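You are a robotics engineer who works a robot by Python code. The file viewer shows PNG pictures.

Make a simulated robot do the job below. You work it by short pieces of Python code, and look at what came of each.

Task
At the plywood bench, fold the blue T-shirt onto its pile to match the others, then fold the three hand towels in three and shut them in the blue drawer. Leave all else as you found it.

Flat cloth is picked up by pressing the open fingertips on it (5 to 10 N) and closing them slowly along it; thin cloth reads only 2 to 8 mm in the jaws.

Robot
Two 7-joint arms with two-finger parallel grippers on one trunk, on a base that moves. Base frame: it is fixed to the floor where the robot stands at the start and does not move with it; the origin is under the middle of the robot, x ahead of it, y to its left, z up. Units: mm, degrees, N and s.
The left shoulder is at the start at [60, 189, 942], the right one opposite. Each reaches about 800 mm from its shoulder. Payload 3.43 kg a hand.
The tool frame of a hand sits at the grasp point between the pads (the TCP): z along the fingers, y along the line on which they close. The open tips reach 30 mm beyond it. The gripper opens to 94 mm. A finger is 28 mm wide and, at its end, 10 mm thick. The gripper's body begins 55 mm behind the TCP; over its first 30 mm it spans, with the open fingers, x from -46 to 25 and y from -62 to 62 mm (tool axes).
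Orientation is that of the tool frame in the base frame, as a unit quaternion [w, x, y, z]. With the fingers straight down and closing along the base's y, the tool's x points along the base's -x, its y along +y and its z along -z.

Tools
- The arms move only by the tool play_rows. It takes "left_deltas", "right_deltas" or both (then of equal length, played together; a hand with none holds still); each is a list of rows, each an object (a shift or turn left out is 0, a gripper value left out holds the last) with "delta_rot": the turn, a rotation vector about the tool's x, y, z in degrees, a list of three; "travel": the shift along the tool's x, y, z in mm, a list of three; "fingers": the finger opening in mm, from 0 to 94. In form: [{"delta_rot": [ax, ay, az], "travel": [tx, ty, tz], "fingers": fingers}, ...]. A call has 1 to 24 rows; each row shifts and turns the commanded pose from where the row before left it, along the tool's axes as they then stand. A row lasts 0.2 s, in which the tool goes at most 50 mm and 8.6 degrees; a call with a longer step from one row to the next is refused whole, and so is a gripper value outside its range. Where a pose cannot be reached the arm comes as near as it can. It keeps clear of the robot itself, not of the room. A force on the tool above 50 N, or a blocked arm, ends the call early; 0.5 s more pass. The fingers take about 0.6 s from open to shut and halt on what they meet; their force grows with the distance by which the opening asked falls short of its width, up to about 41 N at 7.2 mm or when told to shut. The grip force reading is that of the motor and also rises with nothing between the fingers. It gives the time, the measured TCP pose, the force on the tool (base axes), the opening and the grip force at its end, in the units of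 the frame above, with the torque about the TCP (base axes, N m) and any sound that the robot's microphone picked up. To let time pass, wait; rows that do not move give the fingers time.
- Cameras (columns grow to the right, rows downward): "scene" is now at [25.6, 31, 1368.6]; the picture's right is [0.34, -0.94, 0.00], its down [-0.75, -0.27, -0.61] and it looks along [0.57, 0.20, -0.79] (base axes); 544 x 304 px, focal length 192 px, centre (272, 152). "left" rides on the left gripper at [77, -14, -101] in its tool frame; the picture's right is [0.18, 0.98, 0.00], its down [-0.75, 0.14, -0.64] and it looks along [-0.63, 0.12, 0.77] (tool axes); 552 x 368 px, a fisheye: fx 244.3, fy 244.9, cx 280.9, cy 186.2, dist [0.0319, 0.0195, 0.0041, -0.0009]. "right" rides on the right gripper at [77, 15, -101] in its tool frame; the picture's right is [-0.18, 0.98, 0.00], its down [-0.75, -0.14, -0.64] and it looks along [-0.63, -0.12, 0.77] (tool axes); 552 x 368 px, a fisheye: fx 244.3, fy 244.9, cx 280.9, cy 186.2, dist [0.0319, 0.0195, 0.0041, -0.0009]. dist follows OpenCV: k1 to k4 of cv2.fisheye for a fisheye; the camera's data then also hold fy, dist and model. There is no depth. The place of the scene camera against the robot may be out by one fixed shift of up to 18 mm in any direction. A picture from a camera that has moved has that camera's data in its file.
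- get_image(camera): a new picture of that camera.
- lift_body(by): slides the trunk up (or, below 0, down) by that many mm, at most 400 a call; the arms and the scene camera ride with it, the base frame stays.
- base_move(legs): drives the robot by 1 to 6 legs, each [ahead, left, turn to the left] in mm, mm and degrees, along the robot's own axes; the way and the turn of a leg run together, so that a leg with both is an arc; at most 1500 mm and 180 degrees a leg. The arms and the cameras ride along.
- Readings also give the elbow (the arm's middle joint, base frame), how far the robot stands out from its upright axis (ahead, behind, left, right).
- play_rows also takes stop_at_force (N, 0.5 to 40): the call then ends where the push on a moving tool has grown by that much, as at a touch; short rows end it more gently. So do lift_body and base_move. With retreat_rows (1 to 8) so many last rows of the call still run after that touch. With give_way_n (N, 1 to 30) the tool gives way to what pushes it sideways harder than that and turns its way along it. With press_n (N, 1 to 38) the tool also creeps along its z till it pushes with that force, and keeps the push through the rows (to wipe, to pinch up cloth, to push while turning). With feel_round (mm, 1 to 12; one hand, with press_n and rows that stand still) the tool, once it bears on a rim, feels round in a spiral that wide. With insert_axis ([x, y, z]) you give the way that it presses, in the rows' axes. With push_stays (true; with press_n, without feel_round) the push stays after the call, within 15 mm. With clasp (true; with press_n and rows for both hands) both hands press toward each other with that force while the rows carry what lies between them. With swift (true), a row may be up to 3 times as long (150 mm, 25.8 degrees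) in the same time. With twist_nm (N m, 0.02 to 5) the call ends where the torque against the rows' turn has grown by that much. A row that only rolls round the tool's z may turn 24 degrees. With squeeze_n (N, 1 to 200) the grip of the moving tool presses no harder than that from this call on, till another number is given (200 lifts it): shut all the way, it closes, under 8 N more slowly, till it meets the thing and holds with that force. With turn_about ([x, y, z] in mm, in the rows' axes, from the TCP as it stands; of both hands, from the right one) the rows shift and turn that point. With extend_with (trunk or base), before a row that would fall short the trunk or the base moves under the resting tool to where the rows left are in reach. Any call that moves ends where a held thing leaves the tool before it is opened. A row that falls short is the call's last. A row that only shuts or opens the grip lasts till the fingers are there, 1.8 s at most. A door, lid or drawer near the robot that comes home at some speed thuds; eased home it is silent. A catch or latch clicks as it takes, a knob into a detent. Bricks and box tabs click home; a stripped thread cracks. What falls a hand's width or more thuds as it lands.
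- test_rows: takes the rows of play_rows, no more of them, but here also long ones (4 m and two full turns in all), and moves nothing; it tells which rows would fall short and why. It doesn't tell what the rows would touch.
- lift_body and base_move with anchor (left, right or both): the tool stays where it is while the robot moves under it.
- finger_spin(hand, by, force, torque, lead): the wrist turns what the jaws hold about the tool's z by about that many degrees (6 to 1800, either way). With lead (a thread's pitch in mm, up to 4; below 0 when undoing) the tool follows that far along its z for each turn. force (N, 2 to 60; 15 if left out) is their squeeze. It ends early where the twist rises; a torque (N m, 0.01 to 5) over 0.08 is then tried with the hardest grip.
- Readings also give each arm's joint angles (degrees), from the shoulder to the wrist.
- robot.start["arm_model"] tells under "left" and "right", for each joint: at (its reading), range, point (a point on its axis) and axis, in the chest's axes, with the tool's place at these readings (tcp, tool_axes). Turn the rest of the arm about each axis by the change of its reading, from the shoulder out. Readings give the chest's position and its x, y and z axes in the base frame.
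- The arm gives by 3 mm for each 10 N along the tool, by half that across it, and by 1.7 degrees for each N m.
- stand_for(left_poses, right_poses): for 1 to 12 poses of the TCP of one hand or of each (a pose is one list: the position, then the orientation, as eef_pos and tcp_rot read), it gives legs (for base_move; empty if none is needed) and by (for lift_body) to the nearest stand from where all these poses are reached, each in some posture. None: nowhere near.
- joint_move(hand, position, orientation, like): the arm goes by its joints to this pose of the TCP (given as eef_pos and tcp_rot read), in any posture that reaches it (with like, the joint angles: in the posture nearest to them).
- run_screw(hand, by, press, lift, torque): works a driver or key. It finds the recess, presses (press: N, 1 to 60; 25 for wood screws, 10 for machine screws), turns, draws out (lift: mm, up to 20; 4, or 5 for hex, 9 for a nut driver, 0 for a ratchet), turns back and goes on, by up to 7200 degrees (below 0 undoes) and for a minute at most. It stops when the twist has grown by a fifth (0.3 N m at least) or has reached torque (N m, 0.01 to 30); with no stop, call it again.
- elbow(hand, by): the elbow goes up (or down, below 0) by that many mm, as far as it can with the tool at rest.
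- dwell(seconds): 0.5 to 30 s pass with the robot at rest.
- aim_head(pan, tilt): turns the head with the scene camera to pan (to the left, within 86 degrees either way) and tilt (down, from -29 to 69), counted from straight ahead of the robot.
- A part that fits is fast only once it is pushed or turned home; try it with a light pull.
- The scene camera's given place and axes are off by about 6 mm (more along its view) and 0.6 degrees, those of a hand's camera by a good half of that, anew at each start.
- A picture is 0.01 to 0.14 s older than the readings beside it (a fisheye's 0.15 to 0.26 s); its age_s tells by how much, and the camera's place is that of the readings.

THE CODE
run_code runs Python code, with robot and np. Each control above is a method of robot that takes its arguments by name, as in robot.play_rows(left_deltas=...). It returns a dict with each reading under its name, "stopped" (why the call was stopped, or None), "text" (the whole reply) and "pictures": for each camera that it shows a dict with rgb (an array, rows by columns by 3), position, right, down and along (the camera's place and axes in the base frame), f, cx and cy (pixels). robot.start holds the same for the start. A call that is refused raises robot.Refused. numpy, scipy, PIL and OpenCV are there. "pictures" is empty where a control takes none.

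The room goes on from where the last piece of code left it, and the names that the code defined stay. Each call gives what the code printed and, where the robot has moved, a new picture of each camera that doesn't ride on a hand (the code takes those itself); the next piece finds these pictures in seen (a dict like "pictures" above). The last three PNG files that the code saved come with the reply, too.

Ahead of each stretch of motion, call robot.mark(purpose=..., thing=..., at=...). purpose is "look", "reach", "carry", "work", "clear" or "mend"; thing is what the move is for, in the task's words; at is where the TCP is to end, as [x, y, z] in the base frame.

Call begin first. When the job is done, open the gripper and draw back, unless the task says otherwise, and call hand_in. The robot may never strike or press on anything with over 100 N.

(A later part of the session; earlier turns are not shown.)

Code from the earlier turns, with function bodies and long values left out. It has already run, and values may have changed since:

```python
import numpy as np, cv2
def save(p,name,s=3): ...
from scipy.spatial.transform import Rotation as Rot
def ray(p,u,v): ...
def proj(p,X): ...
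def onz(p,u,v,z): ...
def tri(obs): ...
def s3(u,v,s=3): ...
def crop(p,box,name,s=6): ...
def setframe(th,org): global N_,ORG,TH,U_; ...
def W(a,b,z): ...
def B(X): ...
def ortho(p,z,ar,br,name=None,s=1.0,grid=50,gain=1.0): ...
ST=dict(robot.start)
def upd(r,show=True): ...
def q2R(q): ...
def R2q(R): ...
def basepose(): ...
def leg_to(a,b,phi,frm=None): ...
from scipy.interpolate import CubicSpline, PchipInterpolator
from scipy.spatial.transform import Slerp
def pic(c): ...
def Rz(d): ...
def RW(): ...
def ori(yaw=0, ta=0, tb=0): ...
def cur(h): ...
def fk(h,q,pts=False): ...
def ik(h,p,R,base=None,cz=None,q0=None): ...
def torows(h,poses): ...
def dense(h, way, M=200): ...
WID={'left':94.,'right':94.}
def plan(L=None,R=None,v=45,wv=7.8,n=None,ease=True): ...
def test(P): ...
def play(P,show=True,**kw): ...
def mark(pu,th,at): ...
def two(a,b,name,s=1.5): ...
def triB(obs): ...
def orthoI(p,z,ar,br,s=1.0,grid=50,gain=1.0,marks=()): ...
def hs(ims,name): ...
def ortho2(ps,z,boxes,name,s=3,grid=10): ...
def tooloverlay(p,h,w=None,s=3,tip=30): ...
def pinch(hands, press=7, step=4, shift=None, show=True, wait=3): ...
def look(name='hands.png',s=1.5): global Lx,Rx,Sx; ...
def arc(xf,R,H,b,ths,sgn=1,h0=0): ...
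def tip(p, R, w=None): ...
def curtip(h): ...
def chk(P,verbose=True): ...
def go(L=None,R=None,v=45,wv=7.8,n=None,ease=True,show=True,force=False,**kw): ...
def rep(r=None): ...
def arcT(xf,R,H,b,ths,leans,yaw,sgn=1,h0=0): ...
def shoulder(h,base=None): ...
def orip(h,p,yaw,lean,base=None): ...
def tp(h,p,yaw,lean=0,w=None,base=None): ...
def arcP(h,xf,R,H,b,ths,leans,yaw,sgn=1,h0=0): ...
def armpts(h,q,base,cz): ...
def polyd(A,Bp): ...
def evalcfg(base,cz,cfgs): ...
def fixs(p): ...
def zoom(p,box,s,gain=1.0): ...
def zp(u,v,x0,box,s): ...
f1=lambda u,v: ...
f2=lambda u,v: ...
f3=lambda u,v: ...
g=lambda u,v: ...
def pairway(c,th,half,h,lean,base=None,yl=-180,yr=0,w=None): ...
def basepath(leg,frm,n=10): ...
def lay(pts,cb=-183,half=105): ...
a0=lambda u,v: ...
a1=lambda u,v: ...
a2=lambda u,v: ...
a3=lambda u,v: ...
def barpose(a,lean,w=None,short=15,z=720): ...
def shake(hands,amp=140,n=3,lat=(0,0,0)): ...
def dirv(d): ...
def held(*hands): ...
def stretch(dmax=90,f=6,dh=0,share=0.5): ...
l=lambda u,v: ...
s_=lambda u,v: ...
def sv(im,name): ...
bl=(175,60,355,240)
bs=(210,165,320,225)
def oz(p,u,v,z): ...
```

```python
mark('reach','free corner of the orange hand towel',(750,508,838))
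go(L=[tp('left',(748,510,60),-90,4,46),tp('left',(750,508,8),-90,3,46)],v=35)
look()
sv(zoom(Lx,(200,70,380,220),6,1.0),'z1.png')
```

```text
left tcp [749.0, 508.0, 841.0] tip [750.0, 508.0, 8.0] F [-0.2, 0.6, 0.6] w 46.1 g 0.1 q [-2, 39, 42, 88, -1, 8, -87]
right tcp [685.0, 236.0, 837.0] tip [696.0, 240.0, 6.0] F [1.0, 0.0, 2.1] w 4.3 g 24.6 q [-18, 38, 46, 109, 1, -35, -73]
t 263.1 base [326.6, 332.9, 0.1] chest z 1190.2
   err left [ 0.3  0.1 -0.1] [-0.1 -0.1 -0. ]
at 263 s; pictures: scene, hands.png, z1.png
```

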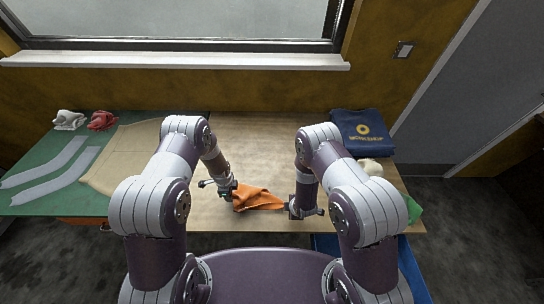

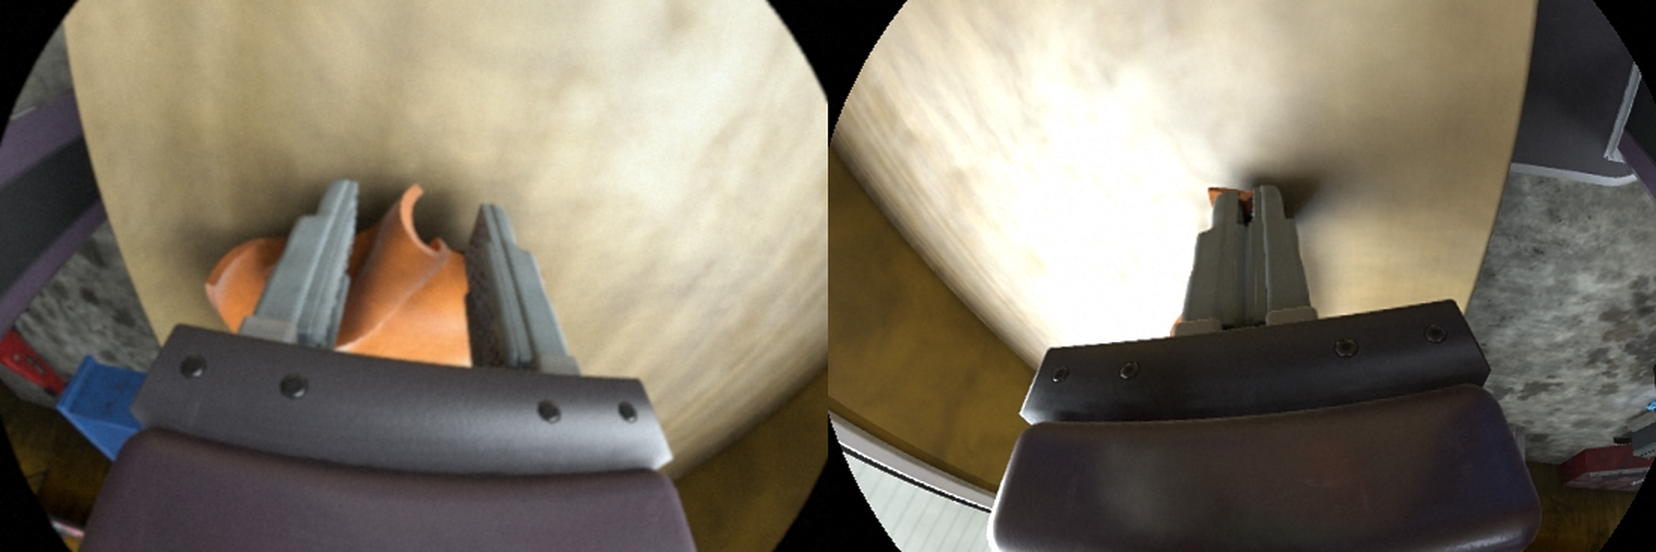

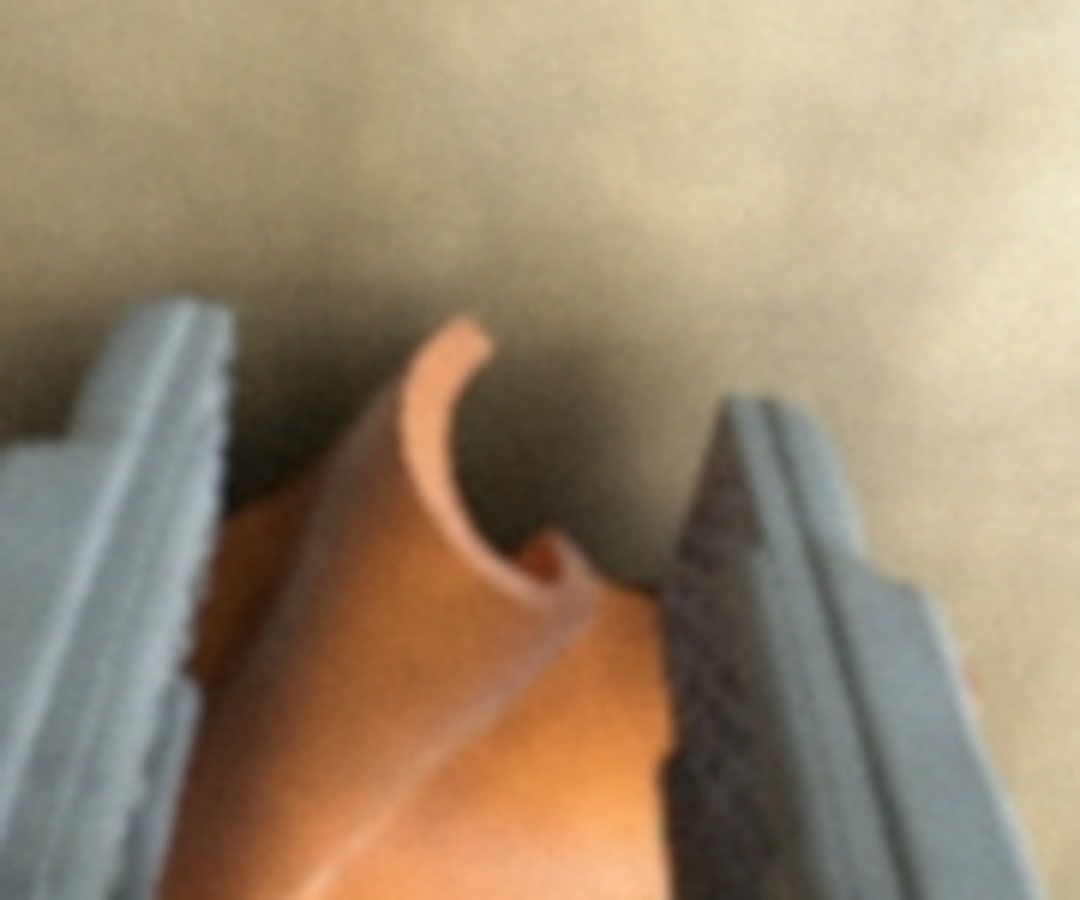

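```python
for z in (800,810,820,830,840): print(z,oz(Lx,*zp(478,328,0,(200,70),6),z),oz(Lx,*zp(590,600,0,(200,70),6),z))
```

```text
800 [748. 519. 800.] [768. 486. 800.]
810 [747. 524. 810.] [766. 493. 810.]
820 [746. 529. 820.] [763. 500. 820.]
830 [744. 533. 830.] [760. 507. 830.]
840 [743. 538. 840.] [757. 514. 840.]
at 263 s; pictures: none, as the robot has not moved
```

```python
mark('work','orange hand towel, spread it',(940,495,850))
go(L=[tp('left',(750,507,5),-90,3,0)],n=5)
r=robot.play_rows(left_deltas=[{'fingers':0.}]); upd(r); held('left')
go(L=[tp('left',(775,505,55),-90,6),tp('left',(860,500,65),-90,12),tp('left',(935,492,35),-90,18)],v=30)
look()
sv(zoom(Sx,(195,135,325,225),10,1.1),'z2.png')
```

```text
left tcp [749.0, 507.0, 839.0] tip [750.0, 507.0, 6.0] F [-0.3, 0.5, 0.6] w 6.4 g 8.4 q [-2, 39, 42, 88, 0, 8, -88]
right tcp [685.0, 236.0, 837.0] tip [696.0, 240.0, 6.0] F [1.1, -0.1, 2.4] w 4.3 g 24.8 q [-18, 38, 46, 109, 1, -35, -73]
t 269.9 base [326.6, 332.9, -0.0] chest z 1190.2
   err left [ 0.2 -0.5  0.8] [-0.   0.1 -0. ]
left tcp [749.0, 507.0, 839.0] tip [750.0, 507.0, 6.0] F [-0.3, 0.7, 0.7] w 6.4 g 8.1 q [-2, 39, 42, 88, 0, 8, -88]
right tcp [685.0, 236.0, 837.0] tip [696.0, 240.0, 6.0] F [1.1, -0.1, 2.1] w 4.3 g 25.1 q [-18, 38, 46, 109, 1, -35, -73]
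t 270.1 base [326.6, 332.9, -0.0] chest z 1190.2
left tcp [926.0, 494.0, 868.0] tip [935.0, 493.0, 36.0] F [-1.0, -0.6, 0.2] w 6.4 g 7.9 q [-3, 55, 28, 63, 0, 16, -88]
right tcp [685.0, 237.0, 837.0] tip [696.0, 240.0, 6.0] F [1.6, 1.0, 1.9] w 4.3 g 25.2 q [-18, 38, 46, 109, 1, -36, -73]
t 272.3 base [326.6, 332.9, 0.1] chest z 1190.6
   err left [0.1 1.  1.1] [-0.   0.1 -0. ]
at 272 s; pictures: scene, hands.png, z2.png
```

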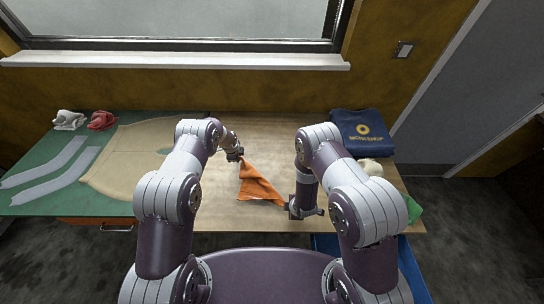

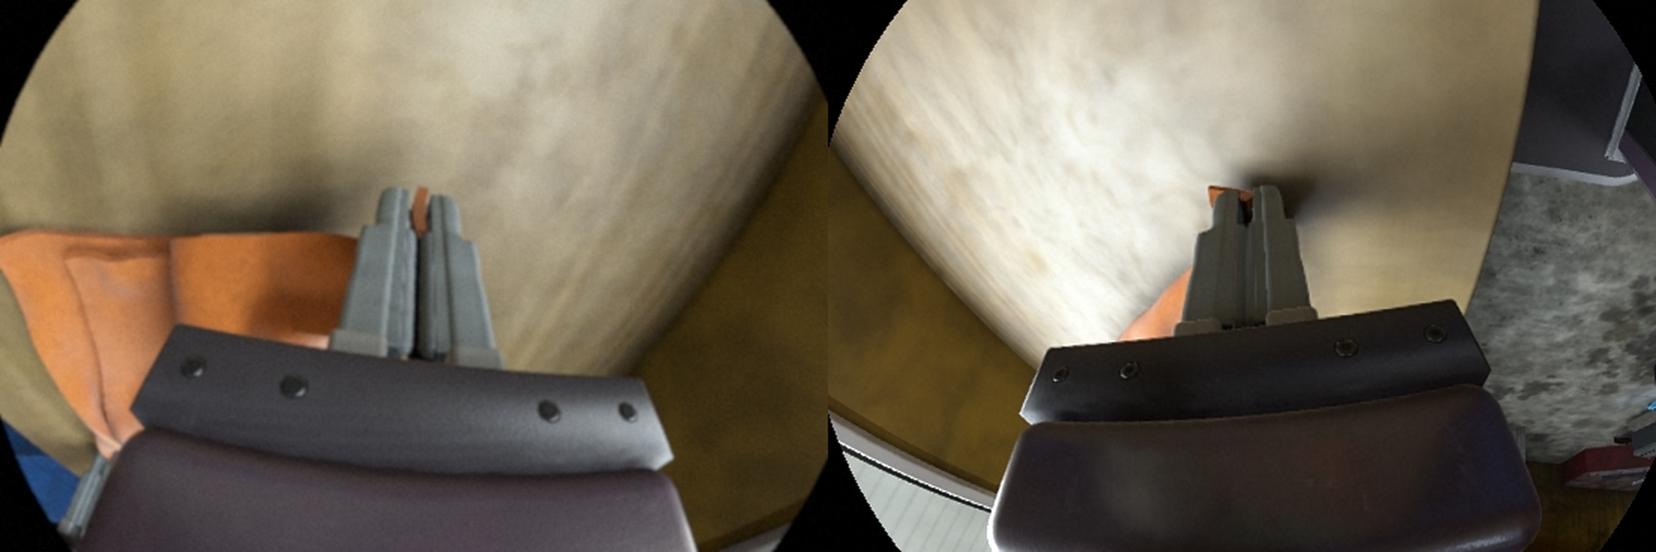

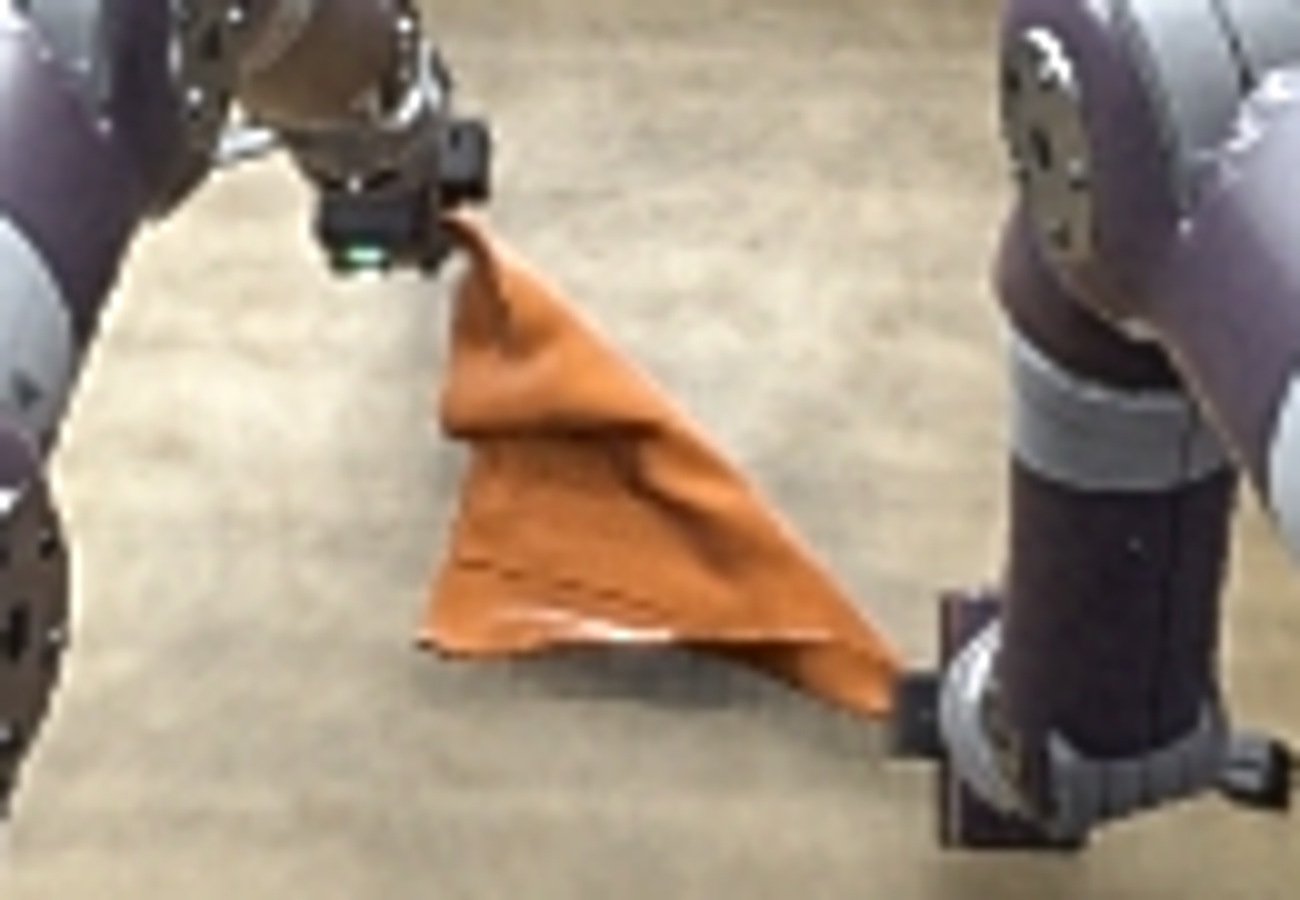

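```python
look()
print(ST['text'][-600:])
hs([orthoI(Lx,808,(640,980),(220,560),2,grid=20,gain=1.2),orthoI(Sx,808,(640,980),(220,560),2,grid=20)],'o.png')
sv(zoom(Lx,(0,130,270,330),5,1.3),'z1.png')
```

```text
_rot: [-0.183, 0.795, -0.575, 0.063]
right_ft_force: [1.6, 1.0, 1.9]
right_torque: [0.06, 0.1, 0.02]
right_gripper_width: 4.3
right_finger_force: 25.2
right_joint angles: [-17.8, 37.7, 46.1, 109.3, 0.8, -35.5, -72.9]
right_elbow: [531.7, 411.0, 1299.0]
left joints allow a turn about the tool's z of: [80.0, -260.0]
trunk travel left (down, up): [-759.0, 231.0]
robot x, y, heading: [204.8, 419.0, 18.5]
stands out: [630.0, 260.0, 270.0, 270.0]
chest position: [209.0, 420.5, 1190.6]
chest axes: [[0.9491, 0.3148, -0.0022], [-0.3148, 0.9491, -0.0003], [0.002, 0.001, 1.0]]
head pan, tilt: [0.1, 52.1]
at 272 s; pictures: hands.png, o.png, z1.png
```

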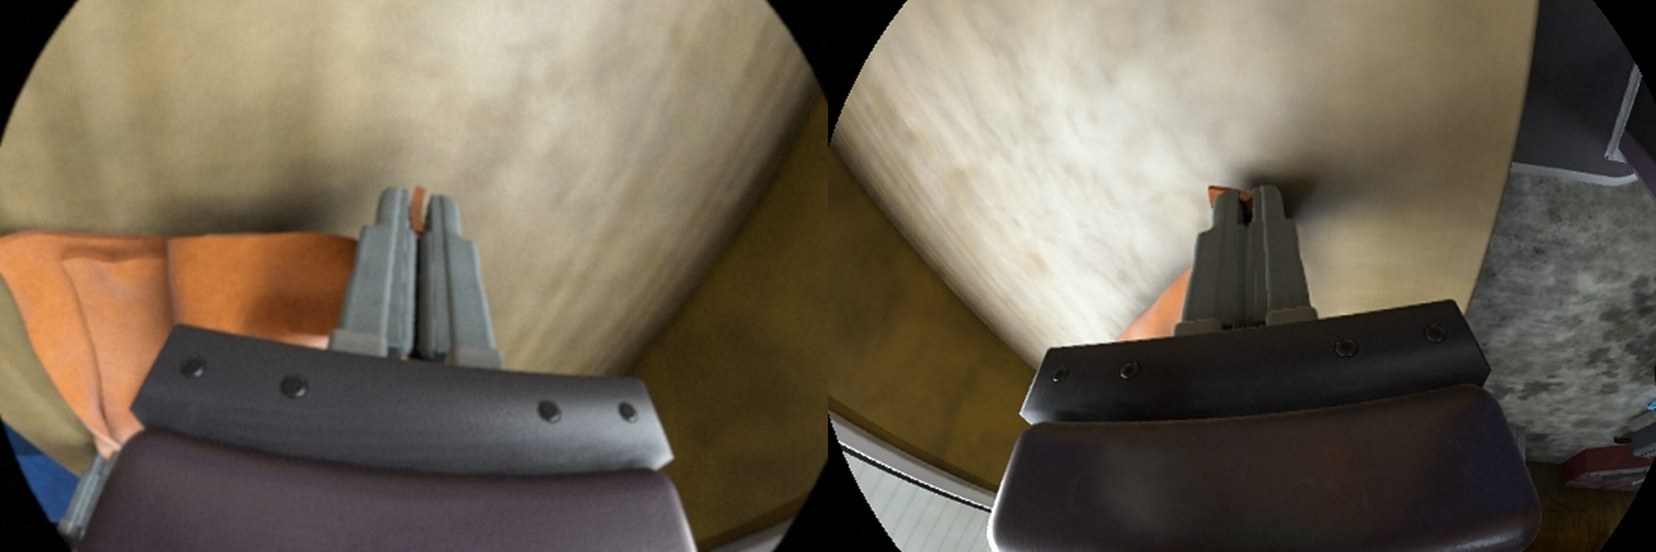

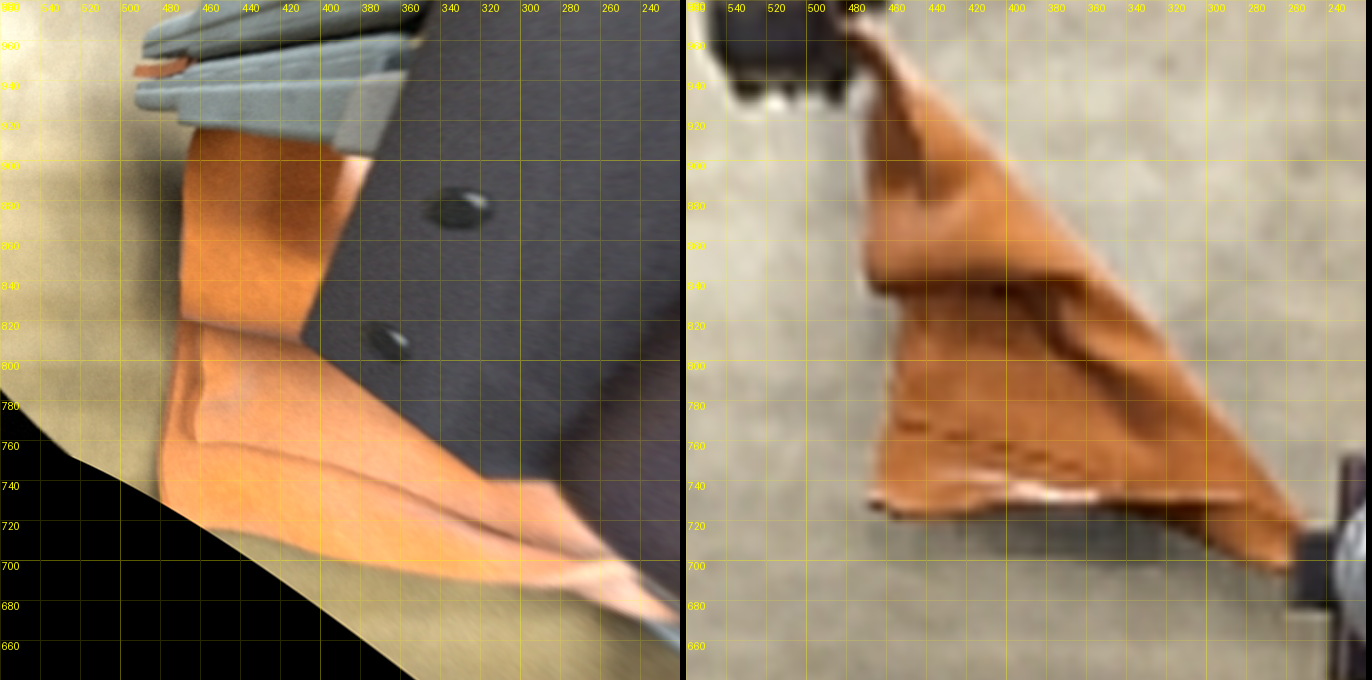

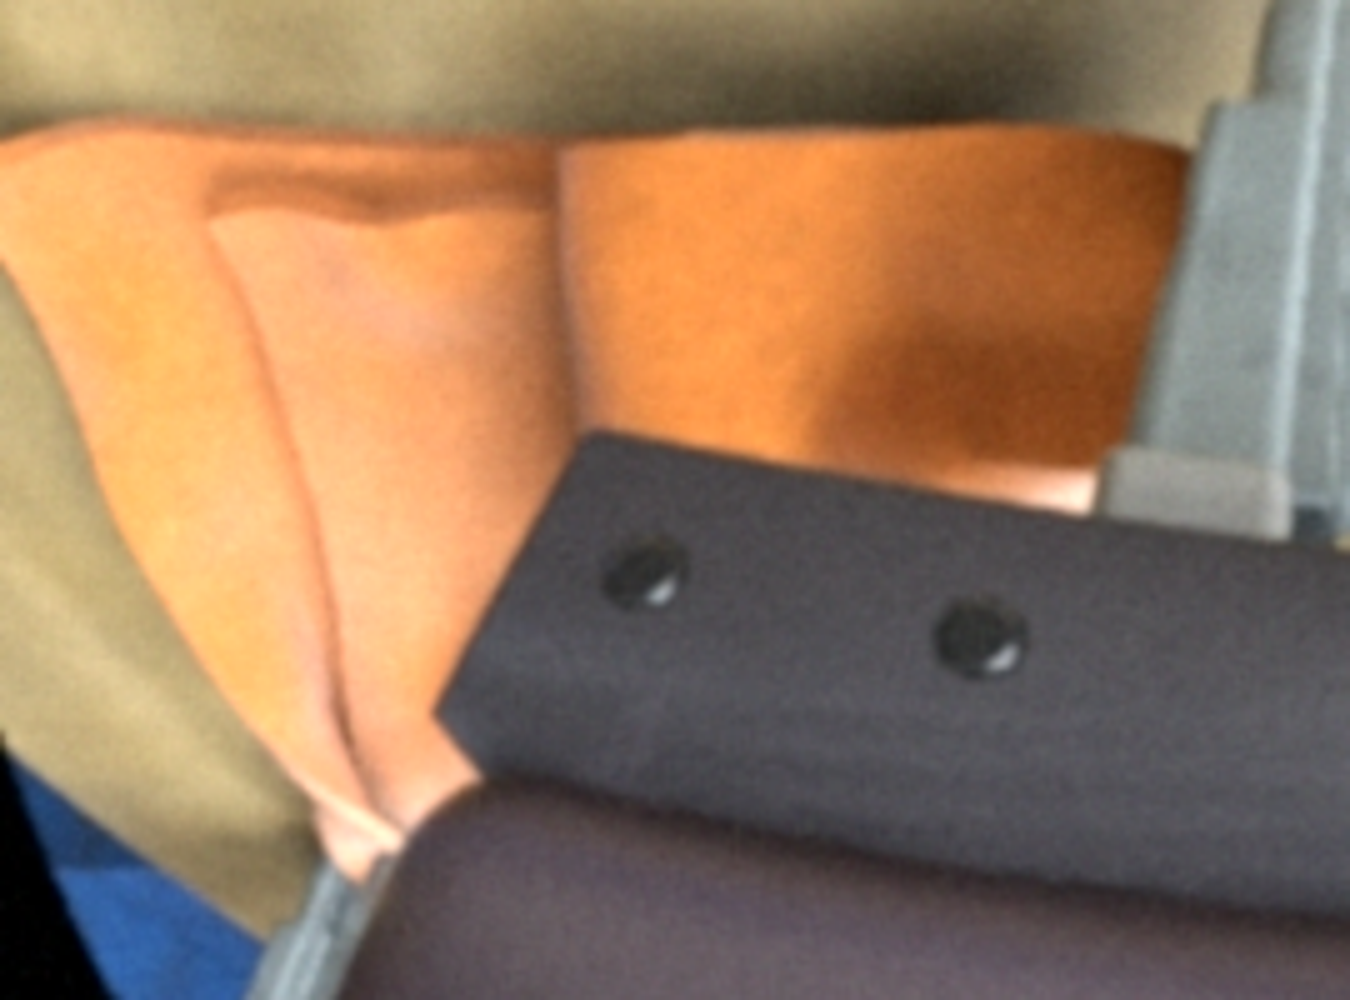

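```python
mark('clear','orange hand towel',(945,500,840))
r=go(L=[tp('left',(941,499,8),-90,18)],v=25,squeeze_n=200,show=False); print(ST['left_finger_force'],ST['left_gripper_width'],ST['left_ft_force'])
WID['left']=5.
mark('reach','lower corner of the orange hand towel',(715,500,930))
go(L=[tp('left',(943,503,9),-90,18,20),tp('left',(930,525,50),-90,16,30),tp('left',(820,520,100),-90,8,40),tp('left',(715,505,100),-90,0,40)],v=40)
look()
```

```text
8.1 6.4 [-1.2, -1.0, 0.5]
left tcp [716.0, 506.0, 932.0] tip [716.0, 506.0, 99.0] F [-0.4, 0.4, 0.6] w 40.6 g 0.1 q [-3, 21, 40, 102, 0, 17, -87]
right tcp [685.0, 237.0, 837.0] tip [696.0, 240.0, 6.0] F [1.1, 0.3, 1.9] w 4.3 g 24.8 q [-18, 38, 46, 109, 1, -35, -73]
t 275.3 base [326.6, 332.9, 0.1] chest z 1190.3
   err left [ 0.8  1.2 -1. ] [ 0.  -0.4 -0.2]
at 275 s; pictures: scene, hands.png
```

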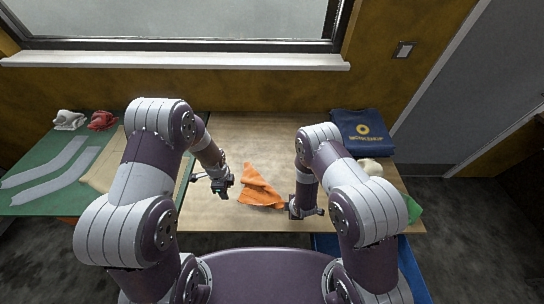

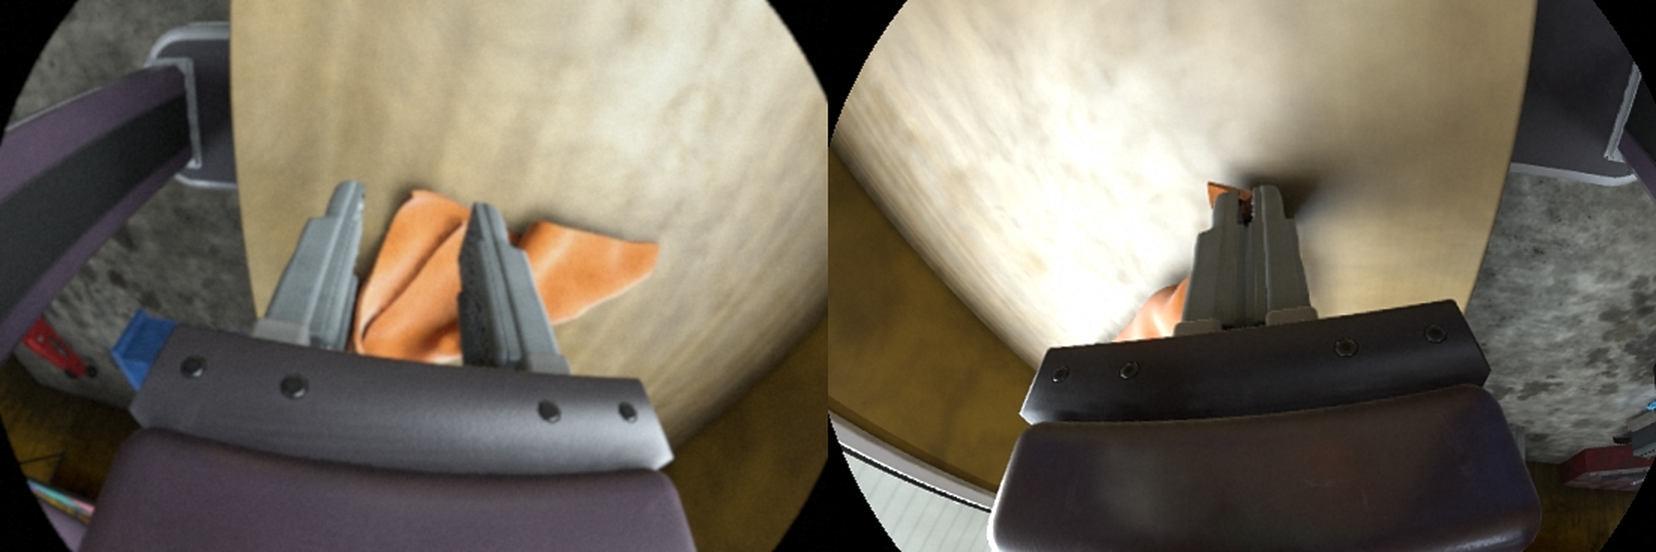

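```python
look()
hs([orthoI(Lx,805,(640,980),(220,560),2,grid=20,gain=1.0),orthoI(Sx,805,(640,980),(220,560),2,grid=20)],'o.png')
sv(zoom(Lx,(225,110,455,250),6,1.0),'z1.png')
sv(zoom(Sx,(215,150,305,225),12,1.1),'z2.png')
```

```text
at 275 s; pictures: o.png, z1.png, z2.png
```

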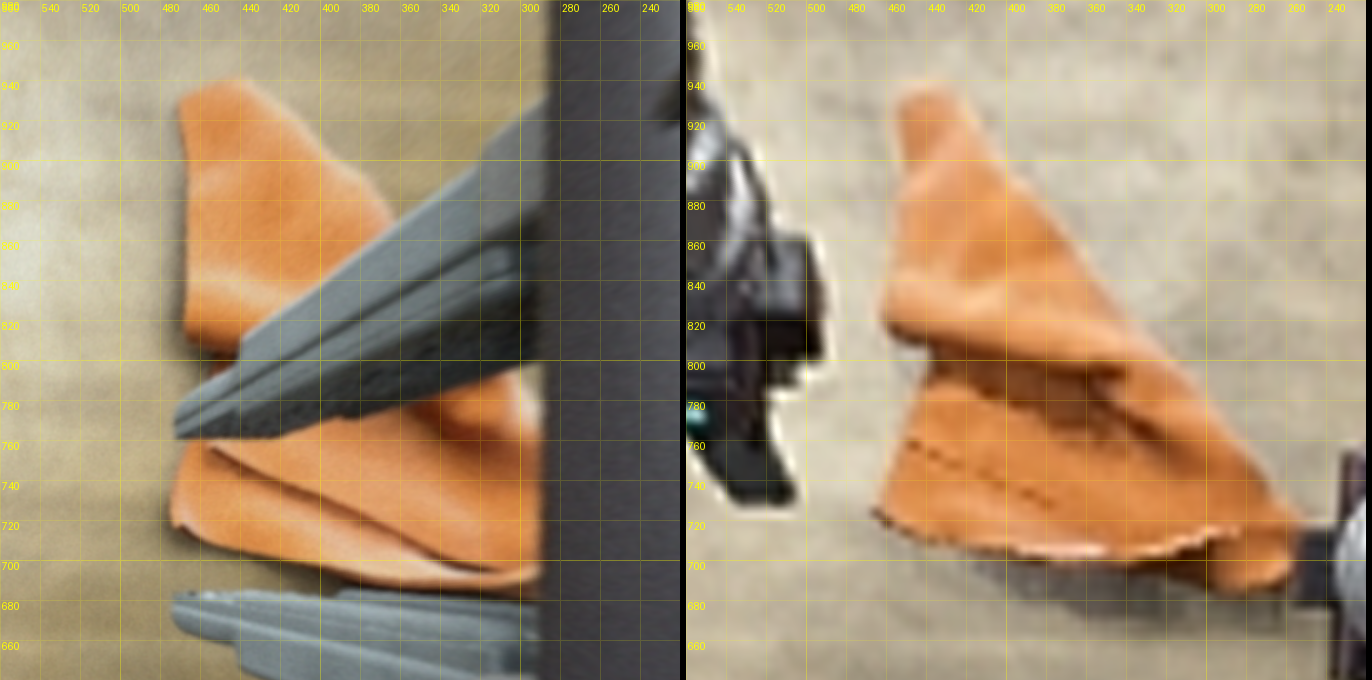

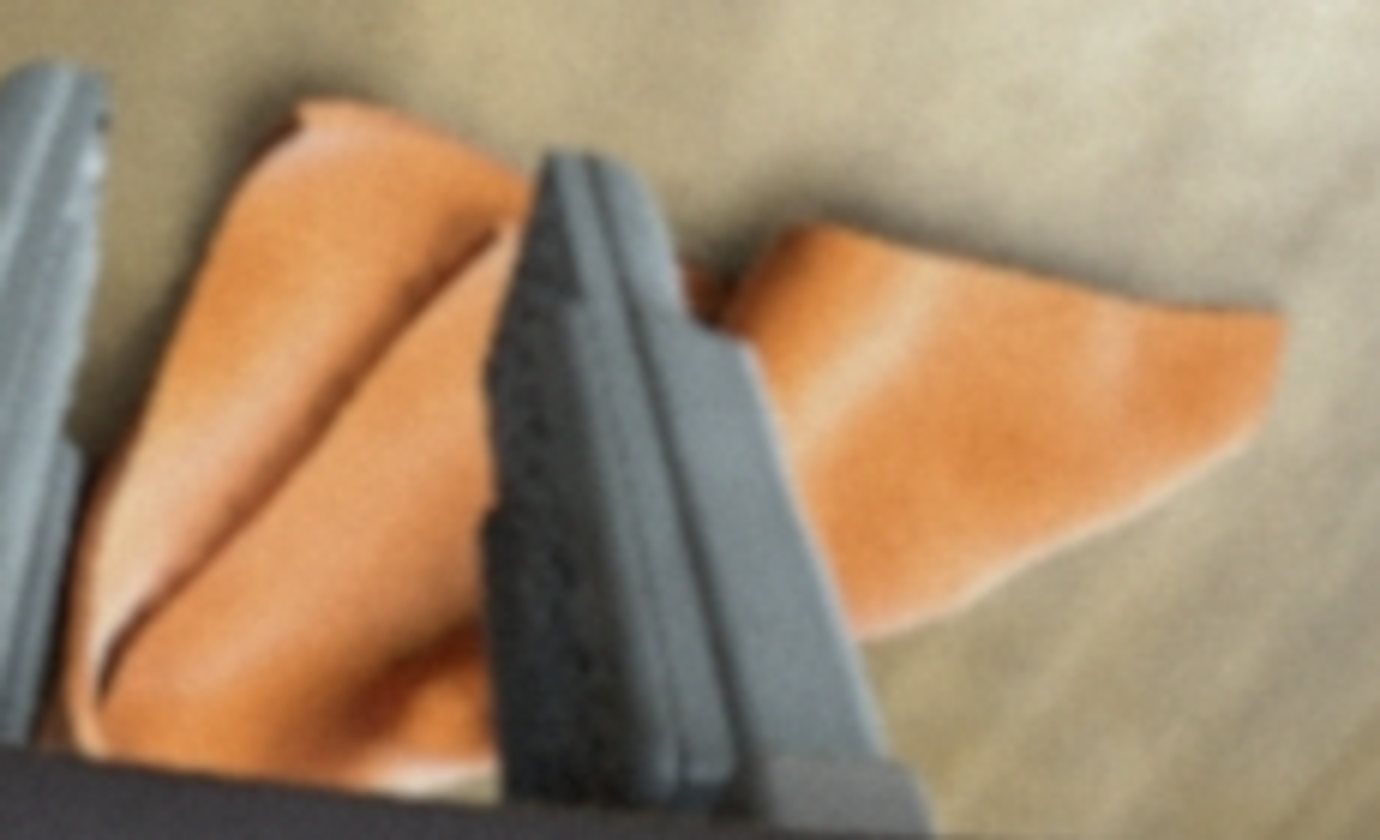

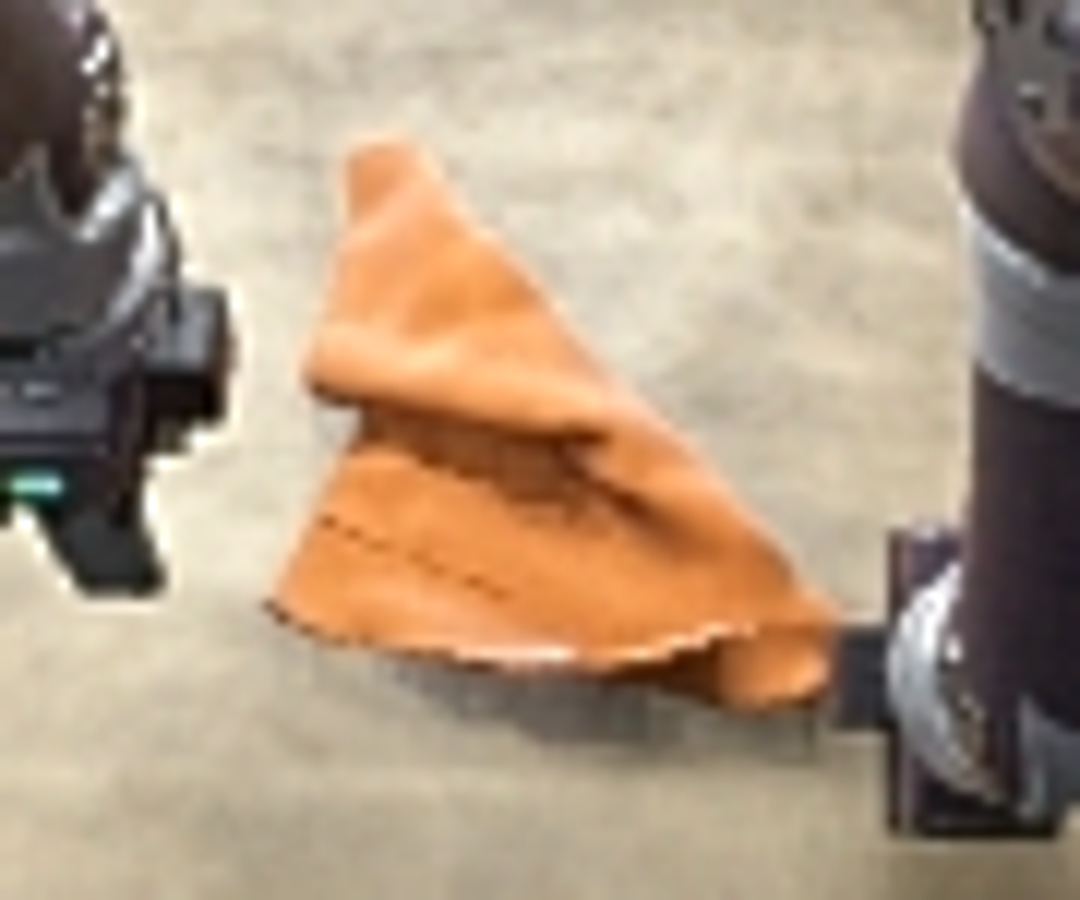

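```python
mark('reach','top corner of the orange hand towel',(748,425,890))
WID['right']=4.
R=[tp('right',(695,236,7),90,22,18),tp('right',(690,215,45),90,18,24),tp('right',(720,310,85),80,6,32),tp('right',(750,425,60),68,3,34)]
L=[tp('left',(713,515,98),-90,0),tp('left',(705,545,92),-90,0),tp('left',(697,580,85),-90,0),tp('left',(690,610,75),-90,0)]
go(L=L,R=R,v=40)
look()
```

```text
right hand would fall short: row 5, 6, 7, 8, 9 (row 5: the arm can't take that pose from this posture; short by 17.0 mm and 2.0 degrees; another posture of the arm reaches the last pose; with extend_with the robot looks for a place from which the rows are in reach)
Traceback (most recent call last):
  File "code104", line 5, in <module>
    go(L=L,R=R,v=40)
    ~~^^^^^^^^^^^^^^
  File "code16", line 10, in go
    if not force and not chk(P): raise RuntimeError('out of reach, nothing moved')
                                 ^^^^^^^^^^^^^^^^^^^^^^^^^^^^^^^^^^^^^^^^^^^^^^^^^
RuntimeError: out of reach, nothing moved
at 275 s; pictures: scene
```

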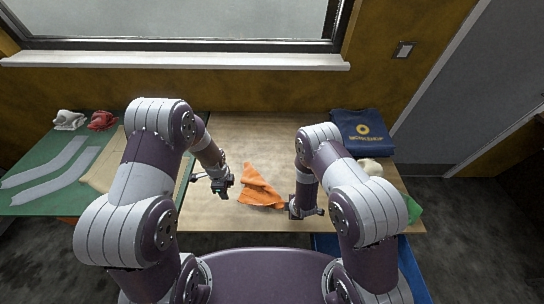

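```python
def qs(h,P):
    q=ST[h+'_joint angles']
    for p,R_,w in P[h]:
        q,e,r_=ik(h,p,R_,q0=q); print(p.round(),q,e,r_)
P=plan(L,R,40); qs('right',P)
R2=[tp('right',(695,236,7),90,22,18),tp('right',(690,215,45),90,10,24),tp('right',(715,290,85),80,-3,32),tp('right',(750,425,60),68,0,34)]
print(chk(plan(L,R2,40)))
print(chk(plan(None,R,40)))
```

```text
[683. 227. 843.] [-16.  37.  45. 110.  -0. -33. -74.] 0.0 0.0
[681. 213. 877.] [-13.  30.  42. 116.   0. -26. -77.] 0.0 0.0
[690. 236. 899.] [-17.  28.  36. 115.   3. -12. -72.] 0.0 0.0
[703. 269. 912.] [-22.  33.  24. 116.  15.  -3. -76.] 0.0 0.0
[715. 303. 918.] [-26.  36.  21. 109.  -2.   7. -53.] 0.0 0.0
[726. 338. 917.] [-30.  40.  18. 103.  -1.  13. -46.] 0.0 0.0
[736. 373. 911.] [-33.  45.  16.  97.  -1.  19. -39.] 0.0 0.0
[745. 408. 901.] [-36.  51.  13.  89.  -0.  24. -33.] 0.0 0.0
[749. 424. 893.] [-38.  54.  12.  85.   0.  26. -30.] 0.0 0.0
right hand would fall short: row 4, 5, 6, 7, 8 (row 4: the arm can't take that pose from this posture; short by 25.0 mm and 4.0 degrees; another posture of the arm reaches the last pose; with extend_with the robot looks for a place from which the rows are in reach)
False
True
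at 275 s; pictures: scene
```

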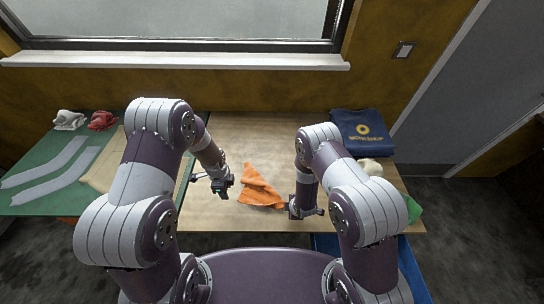

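```python
for v in (40,32,25):
    print(v,chk(plan(L,R,v),False),chk(plan(None,R,v),False),chk(plan(L,R2,v),False),chk(plan(None,R2,v),False))
P=plan(L,R,40)
print(robot.test_rows(right_deltas=torows('right',P['right']))['text'])
print(robot.test_rows(left_deltas=torows('left',P['left']))['text'])
```

```text
40 False True False False
32 False False False False
25 True True False False
right hand would fall short: row 5, 6, 7, 8, 9 (row 5: the arm can't take that pose from this posture; short by 17.0 mm and 2.0 degrees; another posture of the arm reaches the last pose; with extend_with the robot looks for a place from which the rows are in reach)
every row is in reach
at 275 s; pictures: scene
```

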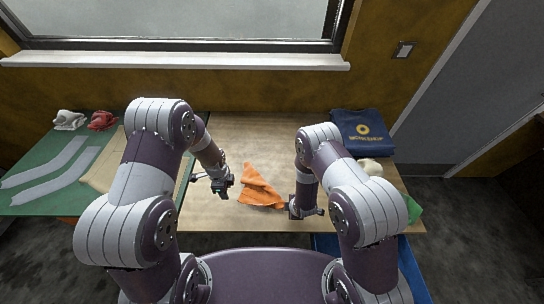

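```python
def oop(h,p,R_):
    d=np.array(p[:2])-shoulder(h); d/=np.linalg.norm(d); n=np.array([-d[1],d[0],0.]); return np.arcsin(np.clip(R_[:,2]@n,-1,1)),n
def plan(L=None,R=None,v=45,wv=7.8,n=None,ease=True):
    D={h:dense(h,w) for h,w in (('left',L),('right',R)) if w is not None}
    K=len(next(iter(D.values()))[0]); assert all(len(d[0])==K for d in D.values())
    seg=np.zeros(K-1)
    for Ps,Rs,ws in D.values():
        for i in range(K-1): seg[i]=max(seg[i],np.linalg.norm(Ps[i+1]-Ps[i])/v,np.degrees(Rot.from_matrix(Rs[i].T@Rs[i+1]).magnitude())/wv,1e-2)
    T=np.r_[0,np.cumsum(seg)]; F={}
    for h,(Ps,Rs,ws) in D.items(): F[h]=(PchipInterpolator(T,Ps),Slerp(T,Rot.from_matrix(np.array(Rs))),ws,np.array([oop(h,p,r)[0] for p,r in zip(Ps,Rs)]))
    def pose(h,t):
        fp,fr,ws,os_=F[h]; p=fp(t); Q=fr(t).as_matrix(); o,nn=oop(h,p,Q); ax=np.cross(Q[:,2],nn); ax/=np.linalg.norm(ax)
        return p,Rot.from_rotvec(ax*(np.interp(t,T,os_)-o)).as_matrix()@Q
    tt=np.linspace(0,T[-1],120); c=np.zeros(119)
    for h in F:
        pp=[pose(h,t) for t in tt]; rr=Rot.from_matrix(np.array([x[1] for x in pp]))
        c=np.maximum(c,np.maximum(np.linalg.norm(np.diff([x[0] for x in pp],axis=0),axis=1)/v,np.degrees((rr[:-1].inv()*rr[1:]).magnitude())/wv))
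    C=np.r_[0,np.cumsum(c+1e-9)]
    if n is None: n=int(np.ceil(C[-1]+(1 if ease and C[-1]>2 else 0)))
    n=max(n,1); wgt=np.ones(n)
    if ease and n>=3: wgt[0]=wgt[-1]=0.5
    s=np.cumsum(wgt)/wgt.sum()*C[-1]; ts=np.clip(np.interp(s,C,tt),0,T[-1]); out={}
    for h,(fp,fr,ws,os_) in F.items():
        chg=np.ptp(ws)>0
        out[h]=[(*pose(h,t),float(np.interp(t,T,ws)) if chg else None) for t in ts]
    return out
print([chk(plan(L,R,v),False) for v in (45,40,36,32,25)])
go(L=L,R=R,v=36 if chk(plan(L,R,36),False) else 25)
look()
```

```text
[True, True, True, True, True]
left tcp [689.0, 610.0, 908.0] tip [689.0, 610.0, 75.0] F [-0.2, 0.5, 0.3] w 40.6 g 0.1 q [16, 23, 42, 102, 0, 13, -107]
right tcp [748.0, 424.0, 893.0] tip [749.0, 425.0, 60.0] F [0.7, -0.3, 0.1] w 33.3 g 0.1 q [-38, 50, 19, 82, 0, 26, -30]
t 277.9 base [326.6, 332.9, 0.1] chest z 1190.3
   err left [-0.6 -0.   0.3] [-0.2  0.3 -0.2]
   err right [-1.1 -0.3 -0.3] [-0.1 -0.1 -0.1]
at 278 s; pictures: scene, hands.png
```

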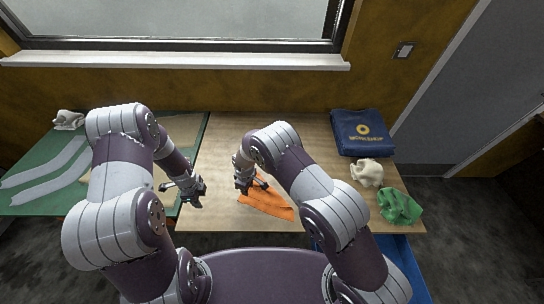

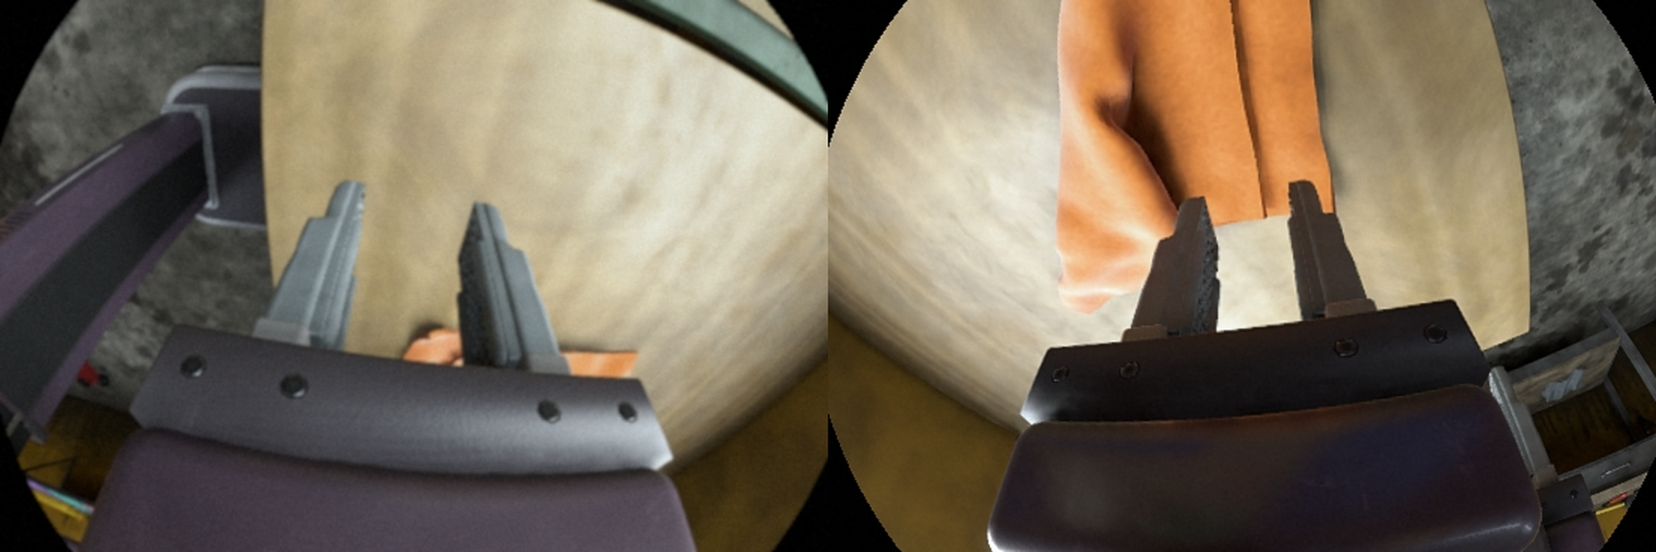

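```python
look()
hs([orthoI(Rx,806,(640,980),(200,540),2,grid=20,gain=1.0),orthoI(Sx,806,(640,980),(200,540),2,grid=20)],'o.png')
sv(zoom(Rx,(140,0,370,220),5,1.0),'z1.png')
sv(zoom(Sx,(215,150,305,230),12,1.1),'z2.png')
```

```text
at 278 s; pictures: o.png, z1.png, z2.png
```

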